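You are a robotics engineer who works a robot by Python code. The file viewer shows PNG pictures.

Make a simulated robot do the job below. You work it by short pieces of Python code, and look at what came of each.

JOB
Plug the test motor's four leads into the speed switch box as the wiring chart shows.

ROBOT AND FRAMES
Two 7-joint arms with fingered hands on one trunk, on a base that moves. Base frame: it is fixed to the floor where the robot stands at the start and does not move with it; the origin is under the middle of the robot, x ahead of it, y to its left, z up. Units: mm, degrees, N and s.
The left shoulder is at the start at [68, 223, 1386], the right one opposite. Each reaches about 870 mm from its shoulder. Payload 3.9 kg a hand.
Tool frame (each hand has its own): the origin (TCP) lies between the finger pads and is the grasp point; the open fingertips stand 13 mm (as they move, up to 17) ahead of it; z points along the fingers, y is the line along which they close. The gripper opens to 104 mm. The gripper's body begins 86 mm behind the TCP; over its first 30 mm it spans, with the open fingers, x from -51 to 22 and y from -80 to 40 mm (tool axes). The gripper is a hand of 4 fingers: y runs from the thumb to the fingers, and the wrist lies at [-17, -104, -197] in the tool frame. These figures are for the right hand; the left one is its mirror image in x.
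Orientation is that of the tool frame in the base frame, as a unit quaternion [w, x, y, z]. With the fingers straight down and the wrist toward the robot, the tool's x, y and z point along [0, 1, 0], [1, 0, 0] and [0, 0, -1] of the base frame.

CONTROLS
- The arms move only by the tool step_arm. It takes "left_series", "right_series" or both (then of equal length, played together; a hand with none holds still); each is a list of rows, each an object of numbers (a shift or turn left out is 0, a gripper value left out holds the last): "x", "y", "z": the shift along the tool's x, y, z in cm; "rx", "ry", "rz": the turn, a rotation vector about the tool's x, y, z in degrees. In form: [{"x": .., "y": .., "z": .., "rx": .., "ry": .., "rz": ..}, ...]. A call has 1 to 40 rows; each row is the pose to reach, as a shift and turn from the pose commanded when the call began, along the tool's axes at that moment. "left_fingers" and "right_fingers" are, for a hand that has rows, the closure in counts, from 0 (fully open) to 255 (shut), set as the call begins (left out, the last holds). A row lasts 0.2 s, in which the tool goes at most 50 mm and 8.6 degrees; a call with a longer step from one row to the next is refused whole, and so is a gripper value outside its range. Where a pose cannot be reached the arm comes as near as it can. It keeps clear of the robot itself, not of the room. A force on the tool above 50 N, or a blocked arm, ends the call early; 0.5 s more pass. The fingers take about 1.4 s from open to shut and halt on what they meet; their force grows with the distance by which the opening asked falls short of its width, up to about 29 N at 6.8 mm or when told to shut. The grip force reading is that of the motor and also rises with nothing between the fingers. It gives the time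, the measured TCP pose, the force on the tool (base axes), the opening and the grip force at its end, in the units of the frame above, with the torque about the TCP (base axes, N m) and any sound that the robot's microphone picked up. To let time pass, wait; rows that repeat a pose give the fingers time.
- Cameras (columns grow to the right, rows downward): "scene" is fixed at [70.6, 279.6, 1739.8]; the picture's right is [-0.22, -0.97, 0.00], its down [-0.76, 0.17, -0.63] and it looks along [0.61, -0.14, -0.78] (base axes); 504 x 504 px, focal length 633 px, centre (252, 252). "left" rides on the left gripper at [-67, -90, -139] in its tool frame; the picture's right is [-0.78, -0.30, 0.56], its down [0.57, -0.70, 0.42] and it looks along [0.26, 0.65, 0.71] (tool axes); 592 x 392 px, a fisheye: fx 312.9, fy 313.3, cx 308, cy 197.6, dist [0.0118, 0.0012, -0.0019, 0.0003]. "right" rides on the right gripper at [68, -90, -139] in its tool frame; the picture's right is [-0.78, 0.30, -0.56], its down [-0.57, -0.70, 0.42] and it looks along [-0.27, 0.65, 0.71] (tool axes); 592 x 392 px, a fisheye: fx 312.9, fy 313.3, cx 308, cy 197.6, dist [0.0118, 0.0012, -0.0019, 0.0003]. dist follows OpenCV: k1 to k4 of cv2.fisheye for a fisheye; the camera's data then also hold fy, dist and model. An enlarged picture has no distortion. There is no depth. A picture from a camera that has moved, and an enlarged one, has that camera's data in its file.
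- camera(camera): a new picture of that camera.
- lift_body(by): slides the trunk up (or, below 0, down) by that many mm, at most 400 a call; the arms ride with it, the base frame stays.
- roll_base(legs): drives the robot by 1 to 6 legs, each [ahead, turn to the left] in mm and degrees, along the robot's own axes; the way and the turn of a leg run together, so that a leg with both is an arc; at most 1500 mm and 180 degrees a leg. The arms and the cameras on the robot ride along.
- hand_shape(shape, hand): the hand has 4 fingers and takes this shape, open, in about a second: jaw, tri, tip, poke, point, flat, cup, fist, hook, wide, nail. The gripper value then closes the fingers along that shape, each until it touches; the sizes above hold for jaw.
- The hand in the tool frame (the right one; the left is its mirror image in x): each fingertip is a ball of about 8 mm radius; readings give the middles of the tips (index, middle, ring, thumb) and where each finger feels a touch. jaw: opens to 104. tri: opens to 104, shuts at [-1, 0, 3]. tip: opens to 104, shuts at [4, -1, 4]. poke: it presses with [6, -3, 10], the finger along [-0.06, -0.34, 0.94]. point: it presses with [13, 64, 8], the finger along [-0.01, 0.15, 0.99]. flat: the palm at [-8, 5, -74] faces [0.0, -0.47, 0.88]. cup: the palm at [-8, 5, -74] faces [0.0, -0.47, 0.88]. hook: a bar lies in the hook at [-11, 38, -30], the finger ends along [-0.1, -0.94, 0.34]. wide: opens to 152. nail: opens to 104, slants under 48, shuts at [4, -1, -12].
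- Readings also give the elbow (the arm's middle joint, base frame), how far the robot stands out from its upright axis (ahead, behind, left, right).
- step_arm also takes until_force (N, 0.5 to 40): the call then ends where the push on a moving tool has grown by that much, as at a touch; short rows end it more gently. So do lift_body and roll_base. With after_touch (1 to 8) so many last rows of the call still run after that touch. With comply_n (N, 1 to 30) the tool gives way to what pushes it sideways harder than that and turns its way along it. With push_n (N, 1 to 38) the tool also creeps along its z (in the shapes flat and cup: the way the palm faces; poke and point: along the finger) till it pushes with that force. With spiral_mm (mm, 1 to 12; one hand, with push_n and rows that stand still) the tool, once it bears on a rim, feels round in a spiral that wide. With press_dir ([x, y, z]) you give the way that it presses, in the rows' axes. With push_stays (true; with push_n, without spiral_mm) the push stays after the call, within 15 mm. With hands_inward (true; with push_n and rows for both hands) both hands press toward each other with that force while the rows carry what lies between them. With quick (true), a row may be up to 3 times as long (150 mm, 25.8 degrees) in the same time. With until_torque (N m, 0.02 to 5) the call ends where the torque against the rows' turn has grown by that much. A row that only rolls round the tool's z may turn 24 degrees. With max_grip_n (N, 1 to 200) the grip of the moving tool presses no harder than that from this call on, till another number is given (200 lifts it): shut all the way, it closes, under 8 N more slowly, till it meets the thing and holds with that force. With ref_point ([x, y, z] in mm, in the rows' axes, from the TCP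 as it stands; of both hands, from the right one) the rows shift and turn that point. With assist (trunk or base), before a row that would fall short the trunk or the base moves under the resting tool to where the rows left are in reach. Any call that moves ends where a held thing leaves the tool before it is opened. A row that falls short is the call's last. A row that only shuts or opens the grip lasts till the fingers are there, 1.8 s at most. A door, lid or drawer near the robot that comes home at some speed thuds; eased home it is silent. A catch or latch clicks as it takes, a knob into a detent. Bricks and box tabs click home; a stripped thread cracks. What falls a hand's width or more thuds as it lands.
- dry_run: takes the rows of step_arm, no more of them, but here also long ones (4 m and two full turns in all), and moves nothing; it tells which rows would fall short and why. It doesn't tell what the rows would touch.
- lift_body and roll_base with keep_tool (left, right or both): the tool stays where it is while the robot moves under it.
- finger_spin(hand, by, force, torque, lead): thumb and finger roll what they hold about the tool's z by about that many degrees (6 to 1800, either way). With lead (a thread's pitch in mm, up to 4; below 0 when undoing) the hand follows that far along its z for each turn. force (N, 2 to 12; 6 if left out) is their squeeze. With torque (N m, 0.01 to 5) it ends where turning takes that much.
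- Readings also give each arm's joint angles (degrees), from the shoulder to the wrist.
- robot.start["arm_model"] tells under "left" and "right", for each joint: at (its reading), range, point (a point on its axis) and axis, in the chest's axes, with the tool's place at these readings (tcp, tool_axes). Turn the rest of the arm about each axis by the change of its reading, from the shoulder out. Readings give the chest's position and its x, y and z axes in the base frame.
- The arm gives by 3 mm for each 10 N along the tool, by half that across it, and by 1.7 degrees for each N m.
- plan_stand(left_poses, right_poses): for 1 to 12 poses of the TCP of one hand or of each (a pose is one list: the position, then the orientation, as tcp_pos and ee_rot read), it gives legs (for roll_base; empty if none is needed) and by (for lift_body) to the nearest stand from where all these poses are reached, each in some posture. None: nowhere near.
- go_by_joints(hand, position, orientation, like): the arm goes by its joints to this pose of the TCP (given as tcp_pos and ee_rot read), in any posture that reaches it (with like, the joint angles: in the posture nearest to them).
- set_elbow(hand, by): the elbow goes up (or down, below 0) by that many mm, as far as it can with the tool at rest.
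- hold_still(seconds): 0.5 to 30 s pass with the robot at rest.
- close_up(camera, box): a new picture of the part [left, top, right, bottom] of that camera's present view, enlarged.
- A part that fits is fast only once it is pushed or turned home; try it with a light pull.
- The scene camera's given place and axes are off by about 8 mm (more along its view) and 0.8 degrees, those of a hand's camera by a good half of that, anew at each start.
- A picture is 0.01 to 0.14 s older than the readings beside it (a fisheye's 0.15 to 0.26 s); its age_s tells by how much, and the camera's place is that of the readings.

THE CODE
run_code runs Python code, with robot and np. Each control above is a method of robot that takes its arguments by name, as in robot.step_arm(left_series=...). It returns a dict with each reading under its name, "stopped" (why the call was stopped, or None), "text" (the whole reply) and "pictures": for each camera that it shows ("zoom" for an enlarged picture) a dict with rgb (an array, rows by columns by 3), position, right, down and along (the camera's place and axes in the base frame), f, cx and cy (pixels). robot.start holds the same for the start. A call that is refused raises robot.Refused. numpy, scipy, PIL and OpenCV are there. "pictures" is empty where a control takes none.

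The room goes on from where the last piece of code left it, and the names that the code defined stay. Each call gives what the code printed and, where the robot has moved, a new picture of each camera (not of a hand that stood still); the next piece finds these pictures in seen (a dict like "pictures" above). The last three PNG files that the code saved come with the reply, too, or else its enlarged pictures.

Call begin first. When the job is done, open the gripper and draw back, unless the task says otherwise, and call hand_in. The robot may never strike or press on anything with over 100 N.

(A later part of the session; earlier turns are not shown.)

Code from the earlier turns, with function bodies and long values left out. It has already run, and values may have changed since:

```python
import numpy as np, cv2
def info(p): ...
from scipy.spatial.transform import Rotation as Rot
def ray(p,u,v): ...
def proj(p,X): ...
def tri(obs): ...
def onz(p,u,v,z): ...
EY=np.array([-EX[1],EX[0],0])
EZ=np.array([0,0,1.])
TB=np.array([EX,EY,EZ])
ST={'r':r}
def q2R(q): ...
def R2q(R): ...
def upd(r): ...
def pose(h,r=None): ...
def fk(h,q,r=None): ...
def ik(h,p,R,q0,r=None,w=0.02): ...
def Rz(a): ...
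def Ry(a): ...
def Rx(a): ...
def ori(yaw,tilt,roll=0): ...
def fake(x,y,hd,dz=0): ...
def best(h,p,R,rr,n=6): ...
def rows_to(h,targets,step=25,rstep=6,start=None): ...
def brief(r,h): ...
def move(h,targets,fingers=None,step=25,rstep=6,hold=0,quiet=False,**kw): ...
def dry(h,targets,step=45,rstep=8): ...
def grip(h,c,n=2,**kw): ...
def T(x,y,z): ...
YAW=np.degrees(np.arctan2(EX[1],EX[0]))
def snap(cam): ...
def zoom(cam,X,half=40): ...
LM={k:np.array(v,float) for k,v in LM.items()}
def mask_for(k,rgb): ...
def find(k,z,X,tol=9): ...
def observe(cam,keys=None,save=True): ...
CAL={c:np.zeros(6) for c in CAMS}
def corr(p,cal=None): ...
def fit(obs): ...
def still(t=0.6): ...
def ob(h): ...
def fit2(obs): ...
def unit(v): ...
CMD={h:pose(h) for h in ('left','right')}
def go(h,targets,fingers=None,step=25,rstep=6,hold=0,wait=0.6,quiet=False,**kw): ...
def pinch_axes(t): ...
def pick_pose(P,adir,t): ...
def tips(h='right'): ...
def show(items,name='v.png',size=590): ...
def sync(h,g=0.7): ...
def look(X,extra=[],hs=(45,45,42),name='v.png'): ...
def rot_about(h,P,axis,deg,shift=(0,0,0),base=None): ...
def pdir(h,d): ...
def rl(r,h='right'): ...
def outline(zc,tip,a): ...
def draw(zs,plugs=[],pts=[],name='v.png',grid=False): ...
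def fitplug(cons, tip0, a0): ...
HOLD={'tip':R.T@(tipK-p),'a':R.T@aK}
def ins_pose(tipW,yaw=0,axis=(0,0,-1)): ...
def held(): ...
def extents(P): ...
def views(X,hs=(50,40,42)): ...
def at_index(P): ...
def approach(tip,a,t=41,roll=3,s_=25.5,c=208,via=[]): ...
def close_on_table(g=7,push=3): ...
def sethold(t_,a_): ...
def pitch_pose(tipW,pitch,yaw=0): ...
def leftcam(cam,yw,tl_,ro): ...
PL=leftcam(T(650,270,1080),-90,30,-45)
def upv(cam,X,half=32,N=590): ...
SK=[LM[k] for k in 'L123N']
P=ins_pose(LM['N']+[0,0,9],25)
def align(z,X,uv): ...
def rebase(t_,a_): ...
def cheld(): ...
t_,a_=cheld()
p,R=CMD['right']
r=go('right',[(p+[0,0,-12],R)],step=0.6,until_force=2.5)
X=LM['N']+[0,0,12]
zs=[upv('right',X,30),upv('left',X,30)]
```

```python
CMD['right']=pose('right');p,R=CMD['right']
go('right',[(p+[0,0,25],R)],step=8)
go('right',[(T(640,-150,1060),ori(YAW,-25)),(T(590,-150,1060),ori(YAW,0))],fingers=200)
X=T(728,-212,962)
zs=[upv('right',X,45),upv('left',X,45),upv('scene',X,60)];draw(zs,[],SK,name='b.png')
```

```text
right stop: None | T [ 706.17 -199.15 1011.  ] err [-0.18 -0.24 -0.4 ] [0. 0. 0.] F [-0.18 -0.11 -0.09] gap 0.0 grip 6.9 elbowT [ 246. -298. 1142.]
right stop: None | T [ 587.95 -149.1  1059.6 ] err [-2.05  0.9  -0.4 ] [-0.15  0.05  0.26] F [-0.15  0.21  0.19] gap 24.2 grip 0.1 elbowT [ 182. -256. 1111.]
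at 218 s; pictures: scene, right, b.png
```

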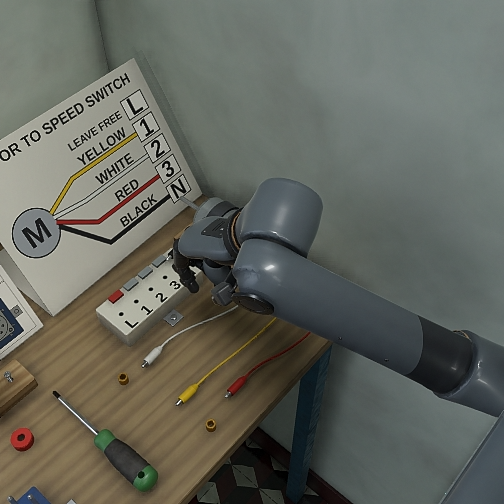

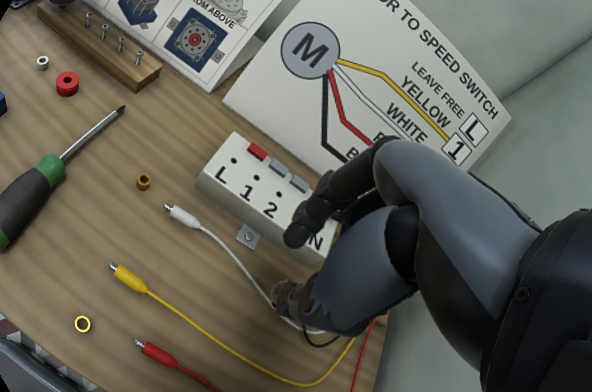

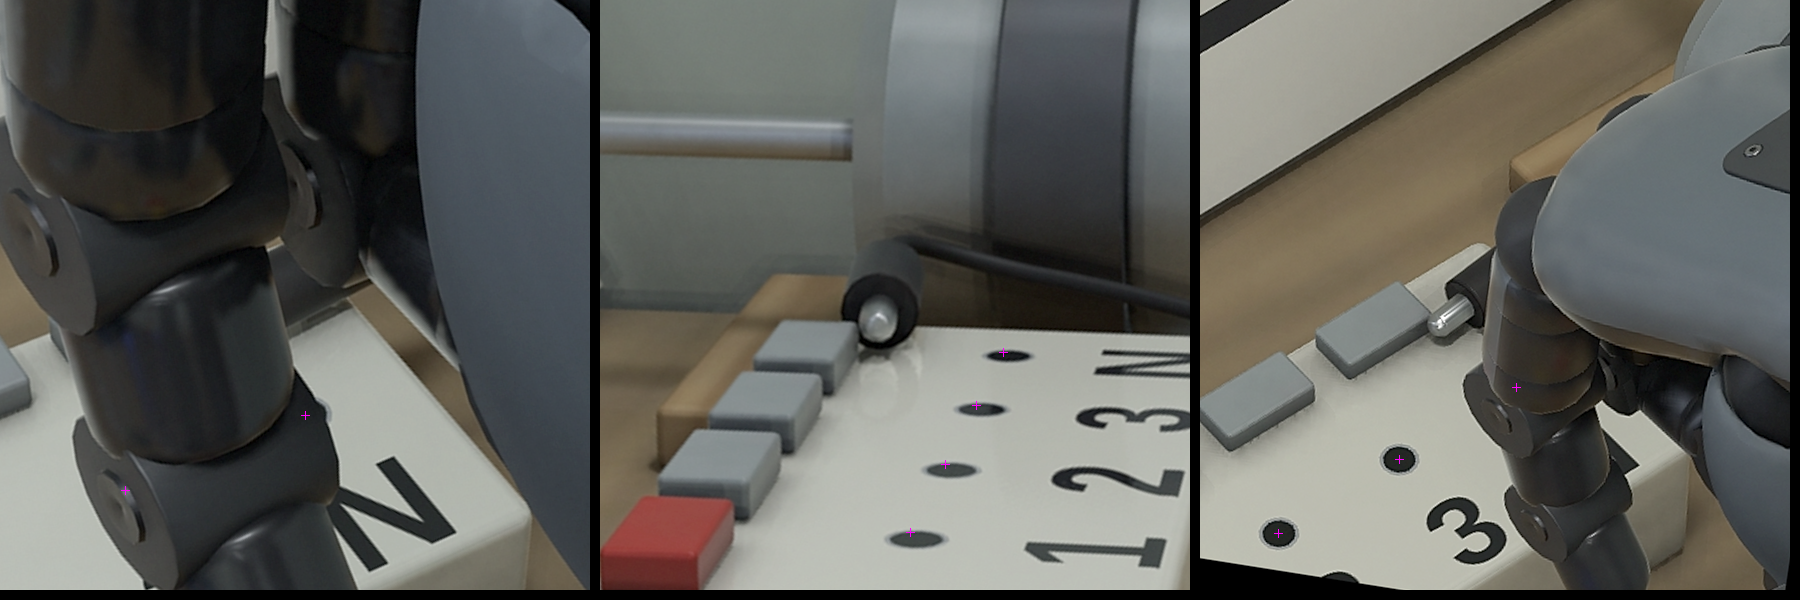

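```python
go('right',[(T(520,-150,1060),ori(YAW-15,-20))])
X=T(725,-235,962)
zs=[upv('right',X,60),upv('left',X,60),upv('scene',X,85)];draw(zs,[],SK,name='b.png')
```

```text
right stop: None | T [ 520.15 -149.43 1060.9 ] err [0.15 0.57 0.9 ] [-0.16  0.    0.19] F [-0.02 -0.31  0.1 ] gap 24.2 grip 0.0 elbowT [ 168. -246. 1108.]
at 220 s; pictures: scene, right, b.png
```

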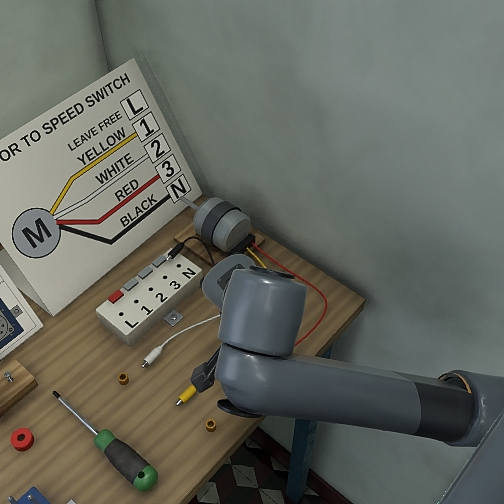

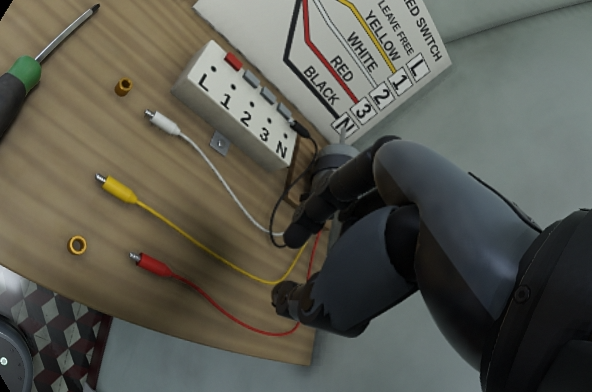

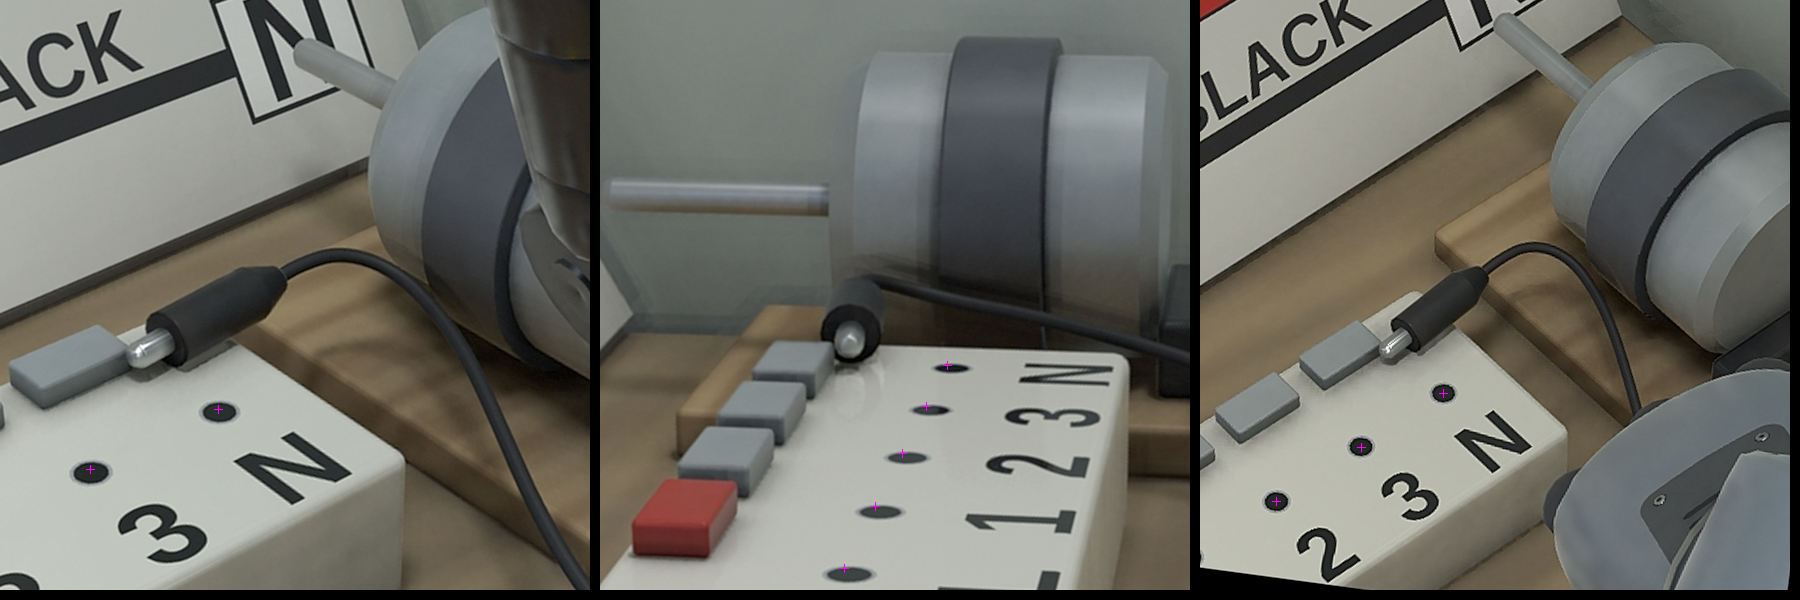

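```python
align(zs[0],LM['N'],(219,412));align(zs[1],LM['N'],(352,368));align(zs[2],LM['N'],(243,393))
tipK,aK=fitplug([(zs[0],'pt',137,354,1.8),(zs[0],'pt',282,276,41.3),(zs[1],'pt',250,344,1.8),(zs[2],'pt',187,353,1.8),(zs[2],'pt',284,272,41.3)],T(730,-195,962),EY)
print(TB@tipK,TB@aK,TB@(tipK-aK*9.5),TB@(tipK-aK*33.5))
for n,a,b in [('box FR',(403,458),(364,426)),('btn FR top',(127,346),(180,342)),('shaft end',(300,47),(301,20)),('base corner',(231,325),(236,233))]:
    X,e_=tri([(zs[0],*a),(zs[2],*b)]);print(n,TB@X,e_)
print('box BR',TB@onz(zs[2],217,292,955.9),'edge',TB@onz(zs[0],240,345,955.9))
X,e_=tri([(zs[1],12,190),(zs[2],301,20)]);print('shaft',TB@X,e_)
for n,(u,v) in {'top rear':(272,53),'strap top':(410,37),'front':(565,70),'shaft root':(229,199)}.items():
    o,d=ray(zs[1],u,v);k=((TB@X)[1]-(TB@o)[1])/(TB@d)[1];print(n,TB@(o+k*d))
draw(zs,[(tipK,aK)],SK,name='b.png')
```

```text
fit res [-0.3 -0.1 -0.4  0.1  0.2  0.1 -0.1 -0.1  0.1  0.4  0.1  0.4 -0.2 -0.1 -0.1]
[ 728.85 -196.49  961.25] [-0.1   0.99 -0.04] [ 729.76 -205.94  961.61] [ 732.07 -229.81  962.53]
box FR [ 681.87 -225.12  951.05] [0.37 0.37]
btn FR top [ 732.36 -198.39  962.09] [0.16 0.16]
shaft end [ 803.26 -301.94  970.27] [0.41 0.41]
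base corner [ 788.29 -265.33  911.59] [1.21 1.21]
box BR [ 744.25 -221.6   955.9 ] edge [ 726.   -221.24  955.9 ]
shaft [ 803.1  -302.51  969.79] [0.21 0.21]
top rear [ 741.65 -302.51 1002.85]
strap top [ 710.35 -302.51 1007.07]
front [ 675.62 -302.51 1000.36]
shaft root [ 751.73 -302.51  969.  ]
at 220 s; pictures: b.png
```

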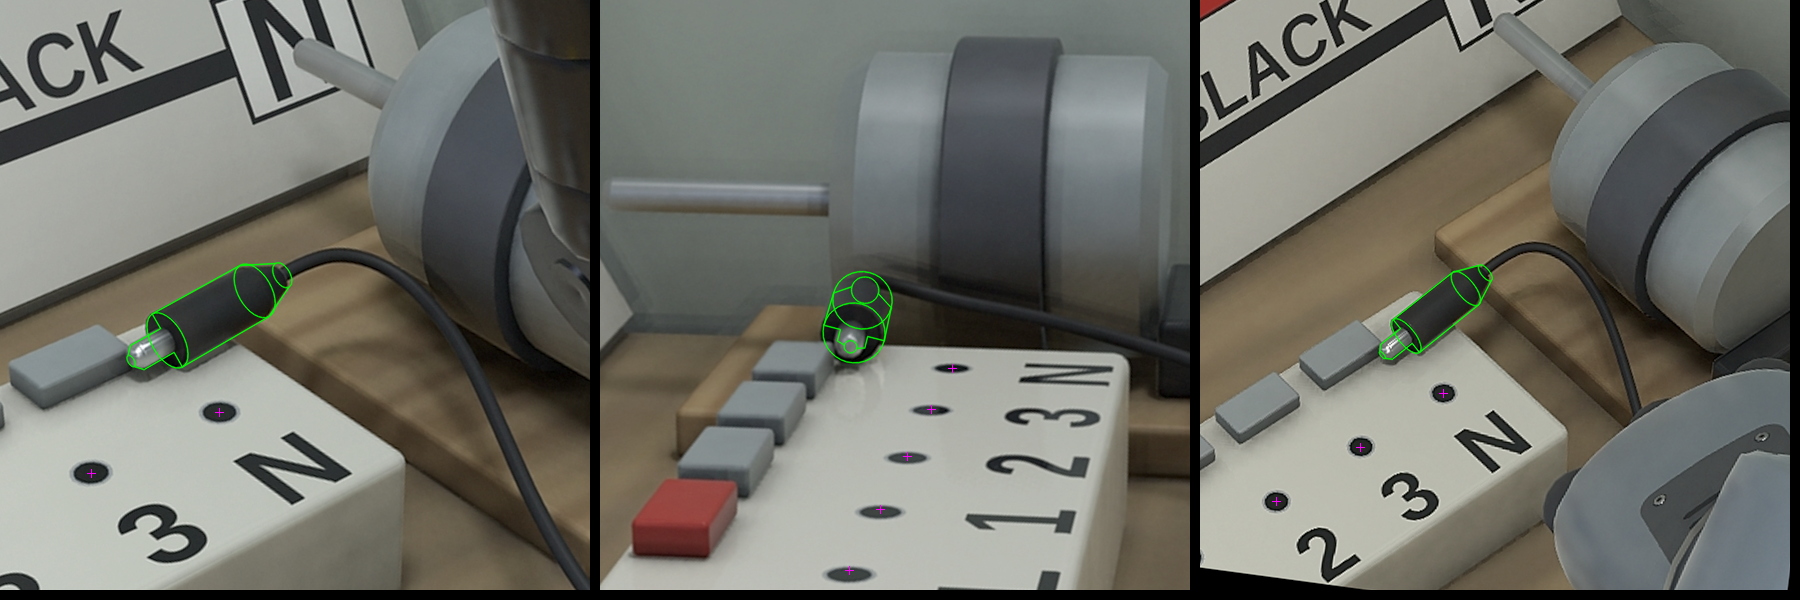

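```python
IDX=np.array([7.7,11.3,4.3]);THB=np.array([-0.2,-14.0,3.0]);MID=(IDX+THB)/2
GK=tipK-aK*28.5;print(TB@GK)
aH=unit([aK[0],aK[1],0])
P=pick_pose(GK,aH,-5);PK=rot_about('right',GK,aH,13,base=P);extents(PK)
for t in (IDX,THB): print(TB@(PK[0]+PK[1]@t))
q,e_=ik('right',PK[0],PK[1],np.array(ST['r']['right_joint angles']));print(q.round(),e_,TB@fk('right',q)[2][3])
dry('right',[(PK[0]+[0,0,70],PK[1]),PK])
```

```text
[ 731.59 -224.84  962.34]
   cam [ 681. -122. 1104.]   wrist [ 661. -200. 1176.]   mcp [ 795. -203. 1039.]   ringkn [ 756. -268.  996.]   palm [ 737. -268. 1052.]   thumbbase [ 689. -185. 1030.]   idxPIP [ 781. -221.  993.]
[ 744.46 -223.59  959.35]
[ 718.72 -226.08  965.32]
[ 26.  21. -19.  76.   6. -73.  30.] 0.011956628007721667 [ 316.14 -244.34 1154.36]
every row is in reach
right fingertips at the last pose, as now bent (base frame): [[738.0, 265.0, 958.0], [730.0, 249.0, 1013.0], [735.0, 232.0, 1024.0], [707.0, 243.0, 966.0]]
at 220 s; pictures: scene
```

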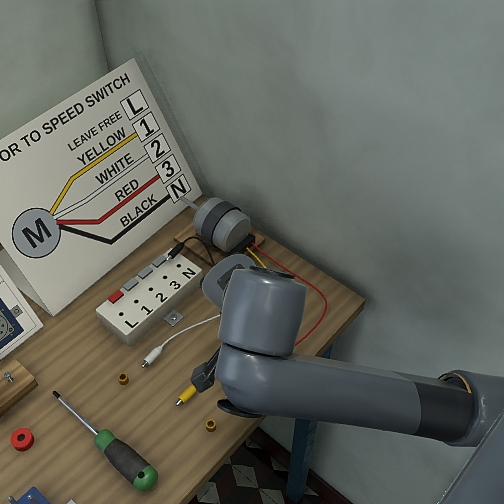

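```python
go('right',[(T(620,-190,1060),PK[1]),(PK[0]+[0,0,60],PK[1])],fingers=203);sync('right',0.5)
go('right',[(PK[0]+[0,0,16],PK[1])],step=4,until_force=3);sync('right',0.4);rl(ST['r'])
X=GK+[0,0,8]
zs=[upv('right',X,35),upv('left',X,35),upv('scene',X,60)];draw(zs,[(tipK,aK)],SK+list(tips()[[0,3]]),name='b.png');print((TB@tips().T).T)
```

```text
right stop: None | T [ 732.62 -229.3  1027.1 ] err [-0.21 -0.99  0.81] [0.13 0.12 0.08] F [ 0.25 -0.15  0.4 ] gap 22.7 grip 0.0 elbowT [ 327. -238. 1160.]
right stop: None | T [ 733.09 -227.65  982.5 ] err [0.26 0.65 0.21] [0.09 0.22 0.08] F [0.17 0.08 0.33] gap 22.7 grip 0.1 elbowT [ 318. -233. 1152.]
{'ft_force': [-0.1, 0.5, -0.2], 'mean force': [0.09, 0.17, 0.33], 'wrist_torque': [0.01, 0.02, 0.0], 'finger_gap': 22.7, 'grip_force': 0.1, 'fingertips': [[7.6, 17.0, 3.8], [-11.5, -2.5, -45.3], [-29.8, -6.7, -54.7], [-0.1, -19.1, 2.8]]} None
[[ 750.28 -224.08  975.22]
 [ 736.27 -232.86 1028.9 ]
 [ 730.56 -248.69 1041.46]
 [ 714.08 -224.32  982.5 ]]
at 227 s; pictures: scene, right, b.png
```

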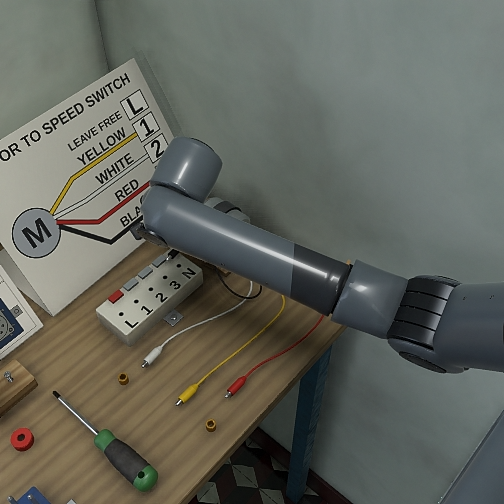

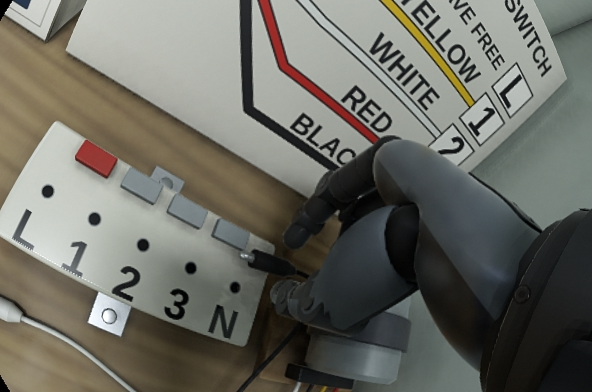

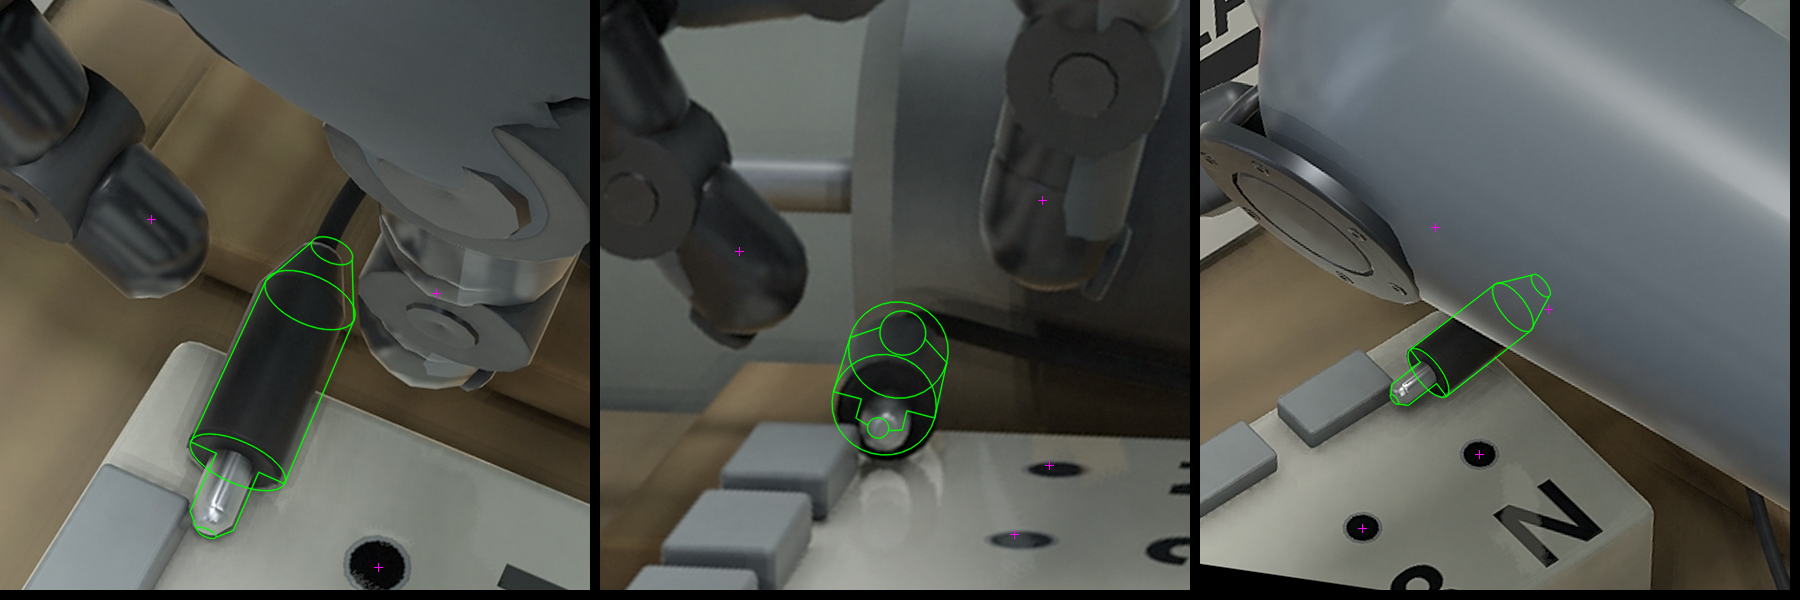

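```python
GK=tipK-aK*30;G2=GK+[0,0,3.0]
P=pick_pose(G2,aH,-5);PK=rot_about('right',G2,aH,3,base=P)
go('right',[(PK[0]+[0,0,12],PK[1])],step=3,rstep=2,until_force=3)
r=go('right',[PK],step=0.8,until_force=1.8);rl(ST['r'])
X=GK+[0,0,4]
zs=[upv('right',X,30),upv('left',X,30)];draw(zs,[],SK+list(tips()[[0,3]])+[GK],name='b.png');print((TB@tips().T).T,TB@GK)
```

```text
right stop: None | T [ 730.62 -229.31  980.7 ] err [-1.66  0.55 -0.75] [-0.17 -0.26  0.12] F [0.41 0.05 0.17] gap 22.7 grip 0.1 elbowT [ 285. -238. 1134.]
right stop: stopped in row 15 (right hand): the force on the tool changed by as much as was asked; the commanded pose now lies on the row's line, as far along as the tool got | T [ 732.26 -228.78  969.9 ] err [-0.02  1.08  0.45] [-0.1  -0.11  0.21] F [-0.16  0.05  0.41] gap 22.6 grip 0.0 elbowT [ 282. -237. 1138.]
{'ft_force': [-0.2, -0.7, 0.7], 'mean force': [-0.16, -0.06, 0.41], 'wrist_torque': [0.03, 0.05, -0.03], 'finger_gap': 22.6, 'grip_force': 0.0, 'fingertips': [[7.6, 17.0, 3.8], [-11.5, -2.5, -45.3], [-29.8, -6.7, -54.7], [-0.5, -18.6, 3.5]], 'touch': [None, None, None, [3.4, -23.5, 13.0]]} None
[[ 750.46 -225.08  965.85]
 [ 727.12 -234.63 1016.05]
 [ 719.32 -250.64 1027.17]
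 [ 713.96 -226.03  965.91]] [ 731.73 -226.33  962.4 ]
at 233 s; pictures: scene, right, b.png
```

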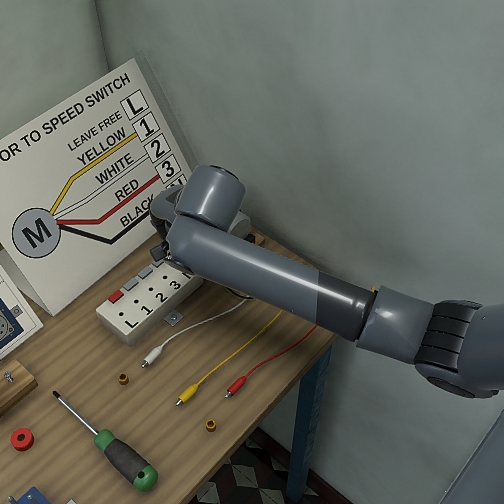

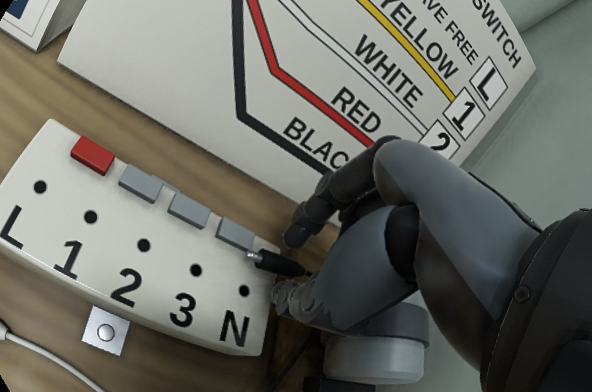

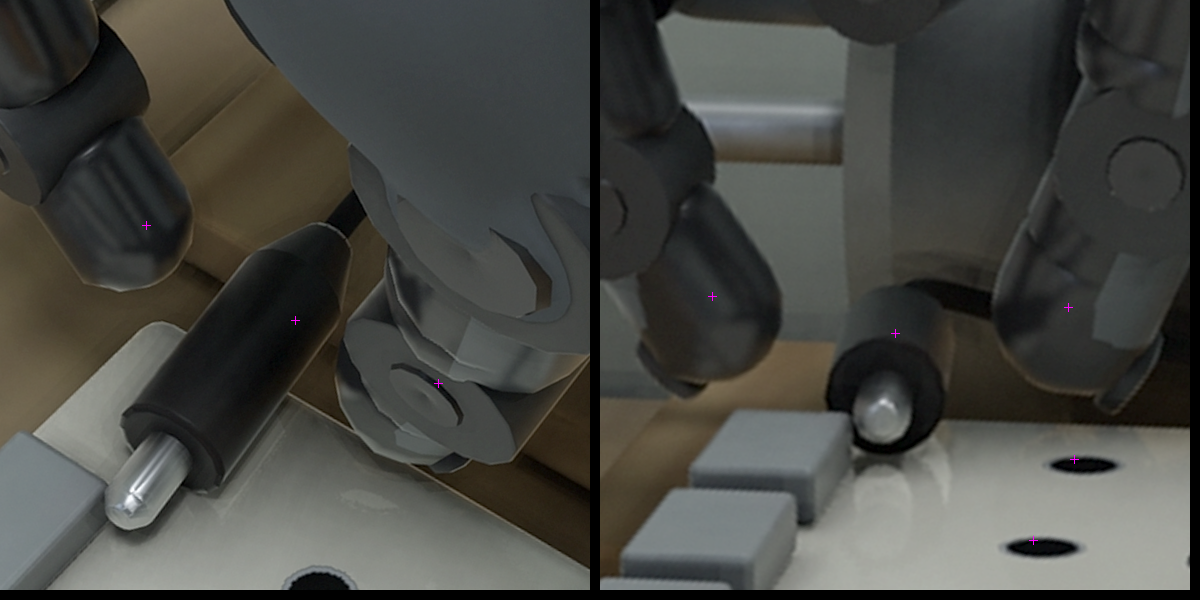

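```python
CMD['right']=(PK[0]+[0,0,0.5],PK[1])
P=rot_about('right',tips()[3],aH,4,T(-0.8,-0.5,0))
go('right',[P],step=1,rstep=1.5)
r=grip('right',255,n=6,max_grip_n=7);rl(still())
X=GK+[0,0,4]
zs=[upv('right',X,30),upv('left',X,30)];draw(zs,[],SK+list(tips()[[0,3]])+[GK],name='a.png')
p,R=CMD['right']
go('right',[(p+[0,0,5],R)],step=2);rl(ST['r'])
zs=[upv('right',X,30),upv('left',X,30)];draw(zs,[],SK+list(tips()[[0,3]]),name='b.png')
```

```text
right stop: None | T [ 732.38 -229.12  968.2 ] err [ 0.67  1.22 -0.49] [-0.   -0.15  0.1 ] F [0.17 0.13 0.35] gap 22.4 grip 0.1 elbowT [ 292. -236. 1139.]
right c 255 gap 9.6 grip 6.4 tips [[7.5, 14.4, 4.3], [-10.9, -3.4, -56.3], [-29.9, -4.5, -63.9], [0.5, -7.5, 1.5]] F [2.3, 2.6, 0.7] None
{'ft_force': [1.8, 2.8, 1.3], 'mean force': [1.67, 2.14, 0.95], 'wrist_torque': [0.03, -0.05, -0.05], 'finger_gap': 9.6, 'grip_force': 6.9, 'fingertips': [[7.5, 14.4, 4.3], [-10.8, -2.2, -56.9], [-30.1, -5.4, -64.9], [0.5, -7.5, 1.5]], 'touch': [[7.5, 10.5, 7.9], None, None, [3.1, -2.3, 4.7]]} None
right stop: None | T [ 731.34 -229.35  972.7 ] err [-0.37  1.   -0.99] [ 0.1  -0.11  0.09] F [0.05 0.07 0.13] gap 6.4 grip 3.9 elbowT [ 295. -237. 1140.]
{'ft_force': [-0.1, -0.3, -0.3], 'mean force': [0.0, 0.09, 0.13], 'wrist_torque': [0.0, -0.02, 0.04], 'finger_gap': 6.4, 'grip_force': 3.9, 'fingertips': [[7.6, 11.8, 4.0], [-11.2, -2.9, -53.9], [-30.3, -5.8, -61.3], [0.1, -9.4, 2.7]], 'touch': [[5.6, 7.2, 5.6], None, None, [3.1, -3.7, 4.6]]} None
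at 240 s; pictures: scene, right, a.png, b.png
```

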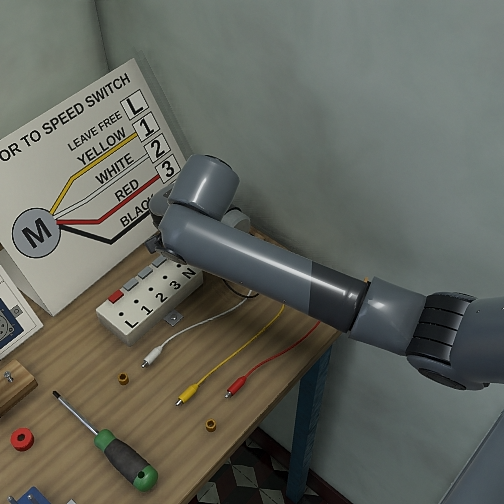

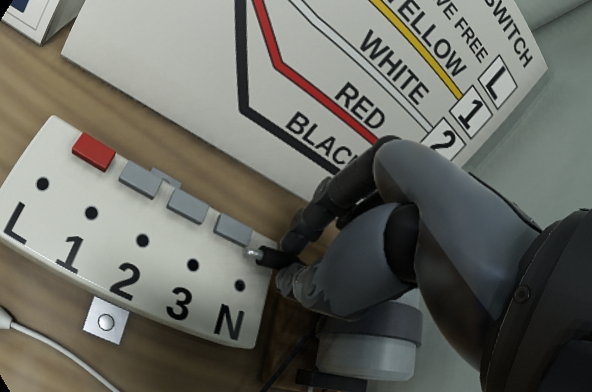

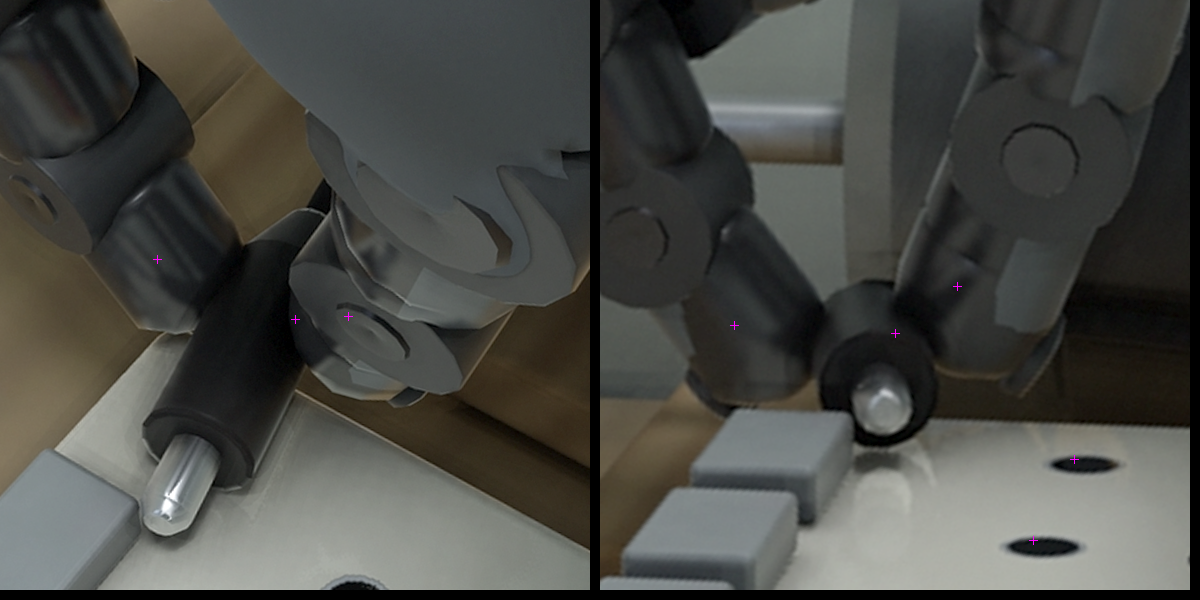

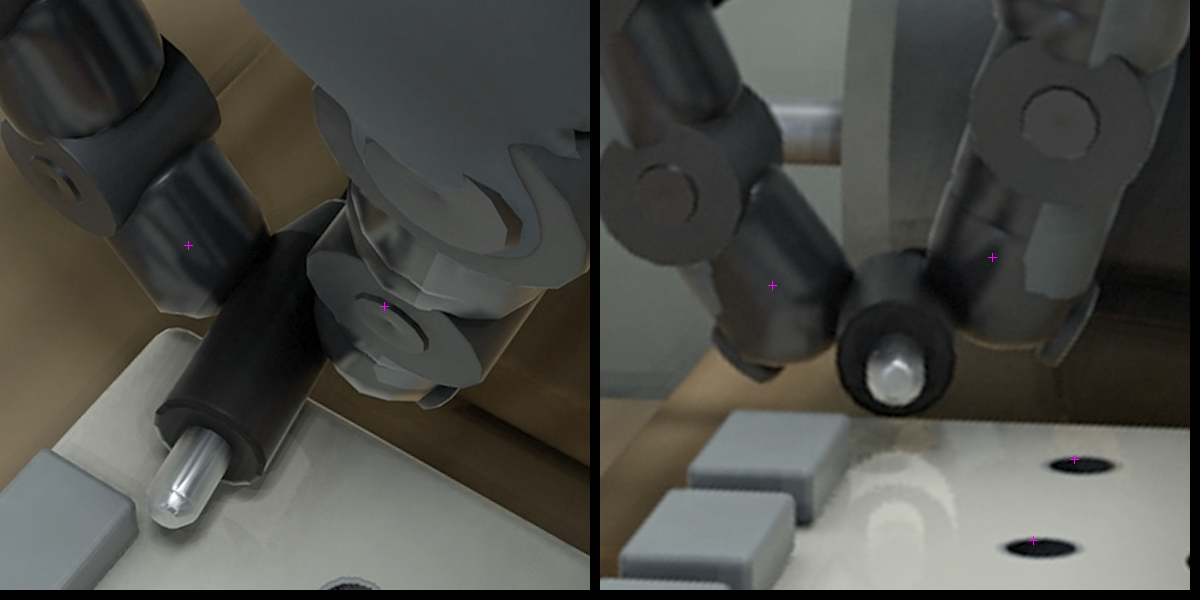

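```python
def pinch_world():
    p,R=CMD['right'];return p+R@MID
def carry(Gt,dR=np.eye(3)):
    R=dR@CMD['right'][1];return (np.array(Gt)-R@MID,R)
def touchd(n=4):
    out=[]
    for i in range(n):
        r=still(0.5);t=r.get('right_touch')
        if t and t[0] and t[3]: out.append([t[0],t[3]])
    if not out: print('no touch');return
    m=np.mean(out,0);print('touch',m[0],m[1],'dist %.1f'%np.linalg.norm(m[0]-m[1]),'gap',r['right_finger_gap'],'grip',r['right_grip_force'],'tips',r['right_fingertips'][0],r['right_fingertips'][3]);return m
touchd()
r=go('right',[carry(T(728,-222,985)),carry(T(690,-180,988)),carry(T(630,-110,975)),carry(T(598,-78,950))],step=7)
if not r['stopped']:
    r=go('right',[carry(T(598,-78,934),Rot.from_rotvec(EY*np.radians(-5)).as_matrix())],step=2,rstep=2,until_force=2);touchd()
    X=pinch_world()
    zs=[upv('right',X,30),upv('left',X,30)];draw(zs,[],list(tips()[[0,3]]),name='a.png')
    for g in (12,18,29):
        r=upd(robot.step_arm(right_series=[dict(x=0)]*4,right_fingers=255,max_grip_n=g));print(g,r['stopped']);touchd(3)
    zs=[upv('right',X,30),upv('left',X,30)];draw(zs,[],list(tips()[[0,3]]),name='b.png')
```

```text
touch [6.2  6.73 6.33] [ 2.85 -4.12  5.  ] dist 11.4 gap 7.7 grip 3.5 tips [7.6, 11.8, 4.0] [-1.0, -8.5, 2.1]
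right stop: None | T [599.21 -80.93 953.5 ] err [ 0.38  0.58 -0.53] [ 0.1  -0.11  0.09] F [ 0.39 -0.11 -0.16] gap 7.6 grip 2.9 elbowT [ 200. -207. 1102.]
right stop: None | T [598.48 -81.75 937.6 ] err [ 0.   -0.24 -0.48] [-0.08 -0.09  0.12] F [-0.15  0.06 -0.2 ] gap 7.7 grip 2.7 elbowT [ 183. -212. 1102.]
touch [5.9  6.95 5.6 ] [ 2.33 -4.    5.08] dist 11.5 gap 7.7 grip 2.6 tips [7.6, 11.8, 4.0] [-0.5, -10.2, 3.0]
12 None
touch [5.93 7.13 6.13] [ 2.93 -3.8   4.97] dist 11.4 gap 6.3 grip 5.4 tips [7.6, 11.8, 4.0] [0.2, -9.0, 3.2]
18 None
touch [6.07 7.17 5.97] [ 1.73 -3.3   5.1 ] dist 11.4 gap 5.8 grip 7.8 tips [7.6, 11.8, 4.0] [-0.2, -8.4, 2.8]
29 None
touch [6.07 7.1  6.1 ] [ 2.2  -3.2   5.47] dist 11.0 gap 4.1 grip 12.9 tips [8.0, 10.6, 3.4] [-1.8, -6.6, 3.0]
at 262 s; pictures: scene, right, a.png, b.png
```

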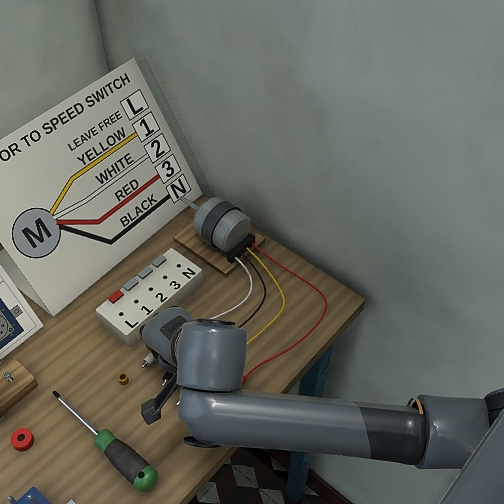

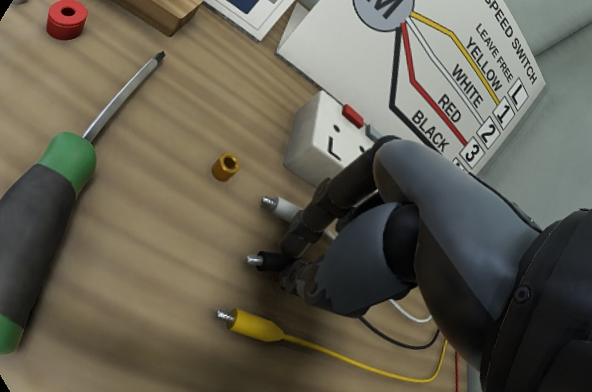

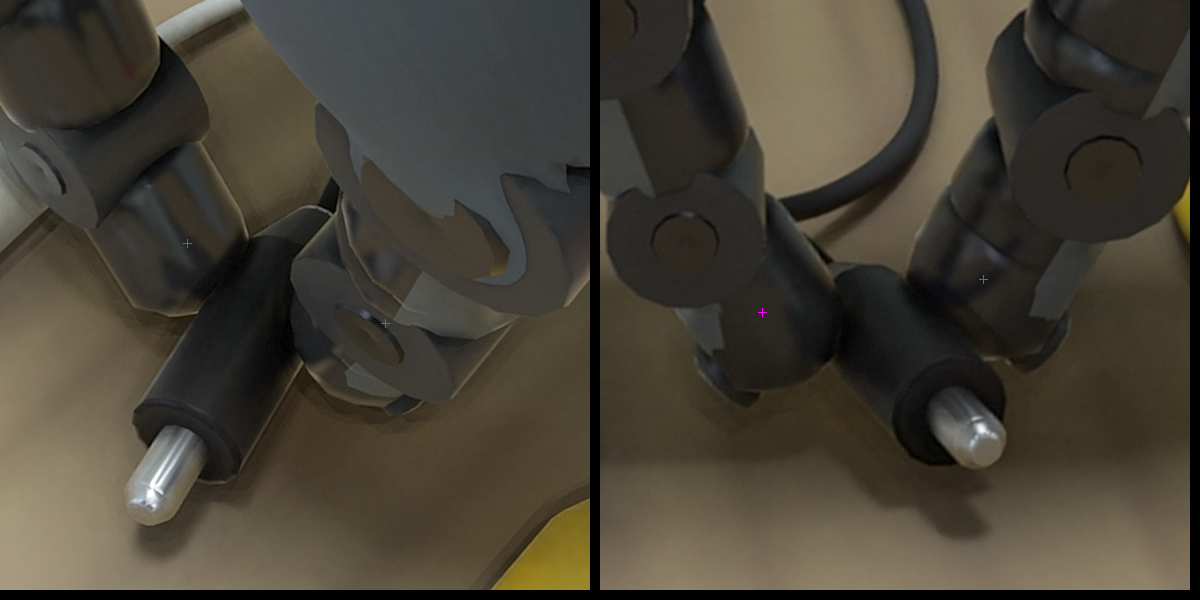

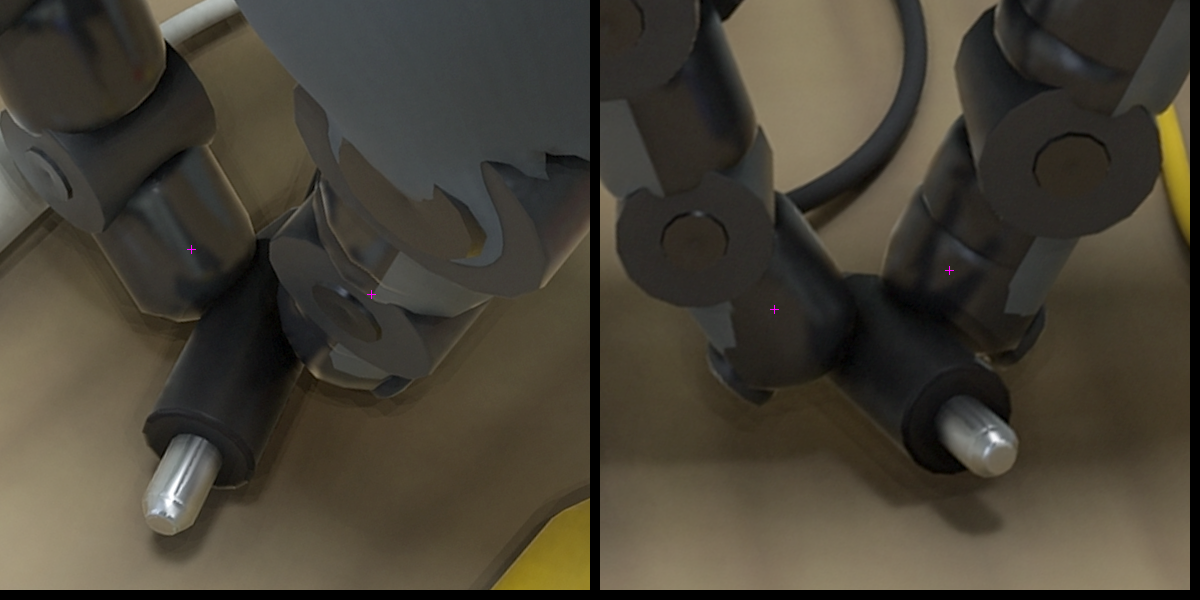

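```python
touchd(4)
r=upd(robot.step_arm(right_series=[dict(x=0)]*3,right_fingers=255,max_grip_n=9));touchd(2)
p,R=CMD['right']
r=go('right',[(p+[0,0,-8],R)],step=0.8,until_force=1.8);rl(ST['r'])
grip('right',205,n=4)
p,R=CMD['right']
go('right',[(p+[0,0,25],R),(T(575,-140,1010),ori(YAW,15))],step=12)
X=T(598,-70,926)
zs=[upv('right',X,50),upv('left',X,50),upv('scene',X,50)];draw(zs,[],[LM['ring2']])
```

```text
touch [5.9  7.3  5.78] [ 1.93 -2.97  6.07] dist 11.0 gap 4.1 grip 13.2 tips [8.0, 10.6, 3.4] [-0.4, -8.3, 3.2]
touch [5.85 7.1  6.1 ] [ 3.05 -3.6   5.7 ] dist 11.1 gap 6.9 grip 4.1 tips [8.0, 11.6, 3.6] [1.5, -9.4, 3.2]
right stop: stopped in row 7 (right hand): the force on the tool changed by as much as was asked; the commanded pose now lies on the row's line, as far along as the tool got | T [599.26 -81.71 934.9 ] err [ 0.78 -0.2   4.82] [-0.08 -0.09  0.12] F [-0.13 -0.06  0.62] gap 7.0 grip 4.2 elbowT [ 183. -212. 1102.]
{'ft_force': [-0.5, -0.2, 1.1], 'mean force': [-0.07, -0.13, 0.62], 'wrist_torque': [-0.01, -0.01, -0.02], 'finger_gap': 7.0, 'grip_force': 4.2, 'fingertips': [[8.0, 11.6, 3.6], [-11.2, -3.0, -54.0], [-30.8, -4.3, -61.8], [0.6, -9.1, 2.3]], 'touch': [[6.3, 6.1, 6.1], None, None, [2.7, -2.9, 6.2]]} None
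right c 205 gap 21.4 grip 0.1 tips [[8.9, 16.7, 3.6], [-11.1, -2.9, -45.5], [-29.4, -7.5, -54.4], [0.3, -19.0, 2.4]] F [0.7, -0.4, 0.3] None
right stop: None | T [ 575.18 -138.78 1009.7 ] err [ 0.18  1.22 -0.3 ] [-0.35  0.06 -0.09] F [ 0.2   0.2  -0.27] gap 21.4 grip 0.1 elbowT [ 136. -273. 1123.]
at 273 s; pictures: scene, right, v.png
```

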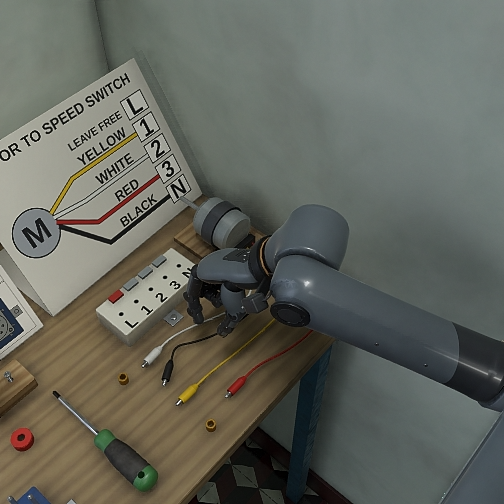

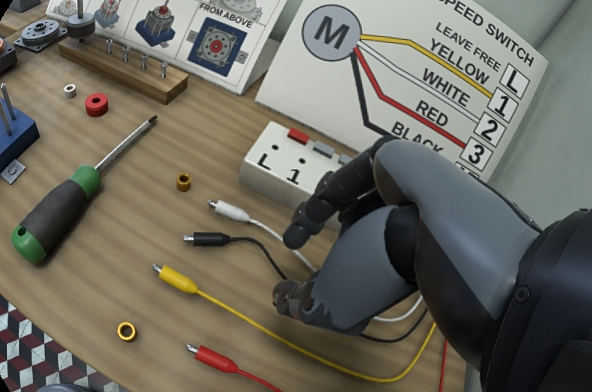

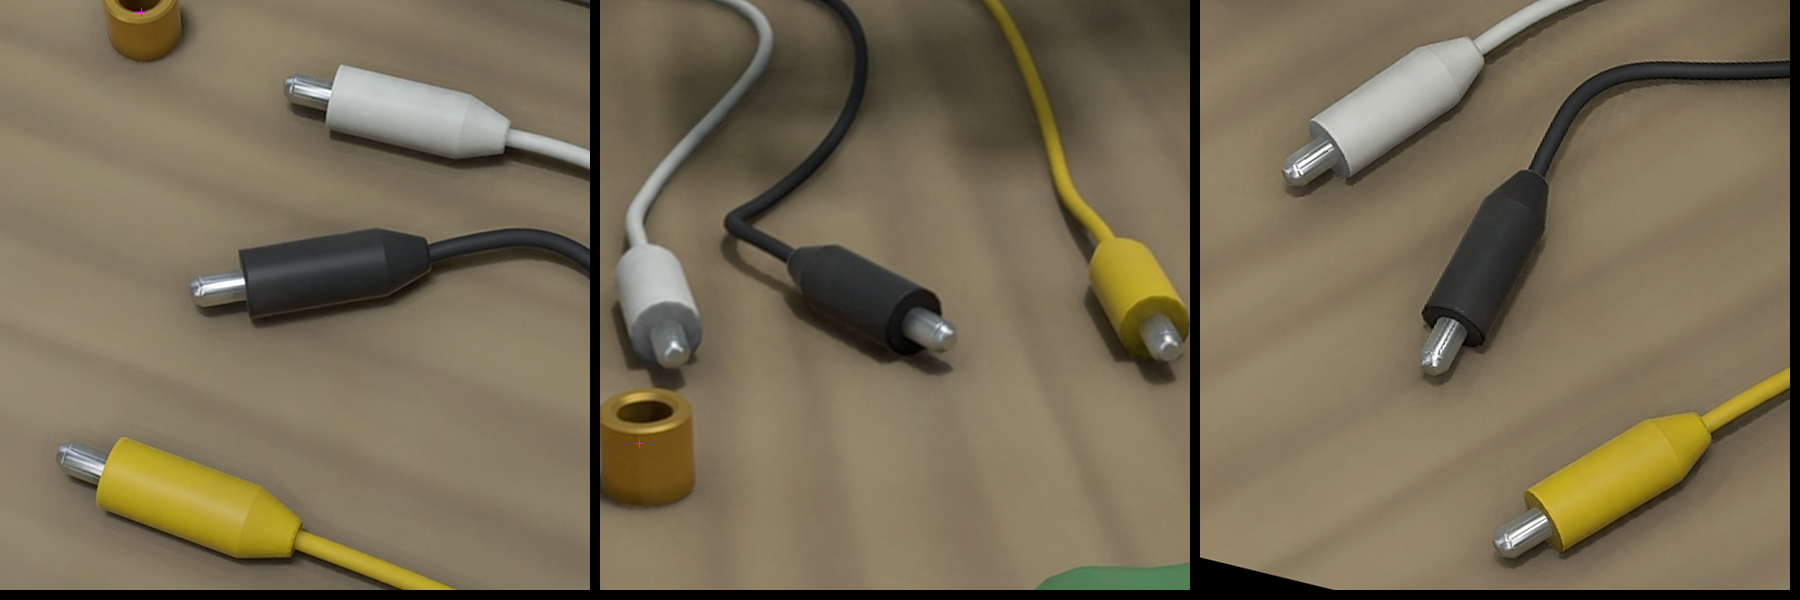

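```python
tipK,aK=fitplug([(zs[0],'pt',201,291,1.8),(zs[0],'pt',428,255,41.3),(zs[1],'pt',343,335,1.8),(zs[2],'pt',235,363,1.8),(zs[2],'pt',338,175,41.3)],T(590,-50,926),EY)
print(TB@tipK,TB@aK)
IDX=np.array([7.6,10.5,4.2]);THB=np.array([-0.3,-12.0,2.8]);MID=(IDX+THB)/2+[0,0.8,0]
GK,PK=approach(tipK,aK,t=39,roll=1,s_=26.5,c=210)
X=GK
zs=[upv('right',X,30),upv('left',X,30),upv('scene',X,50)];draw(zs,[(tipK,aK)],list(tips()[[0,3]]))
```

```text
fit res [-0.4 -0.1 -0.2  0.1  0.2  0.1  0.5  0.2  0.1  0.  -0.1  0.  -0.2 -0.1 -0.1]
[592.03 -52.97 925.43] [-0.5   0.87 -0.05]
right stop: None | T [605.95 -81.06 960.1 ] err [-0.37 -0.18 -0.25] [0.09 0.1  0.02] F [ 0.05  0.21 -0.11] gap 21.0 grip 0.1 elbowT [ 211. -263. 1122.]
right stop: None | T [606.77 -78.44 941.7 ] err [ 0.46  2.45 -0.65] [0.09 0.1  0.02] F [ 0.13 -0.17  0.49] gap 21.0 grip 0.0 elbowT [ 214. -261. 1118.]
right stop: None | T [605.11 -80.19 934.6 ] err [-1.21  0.7   0.75] [0.09 0.1  0.02] F [ 0.26 -0.42  0.06] gap 21.0 grip 0.0 elbowT [ 214. -261. 1118.]
[[ 618.98  -68.63  933.44]
 [ 615.64 -114.73  962.61]
 [ 614.8  -136.44  959.55]
 [ 587.44  -82.9   936.14]] G [605.18 -75.98 929.9 ]
at 279 s; pictures: scene, right, v.png
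```

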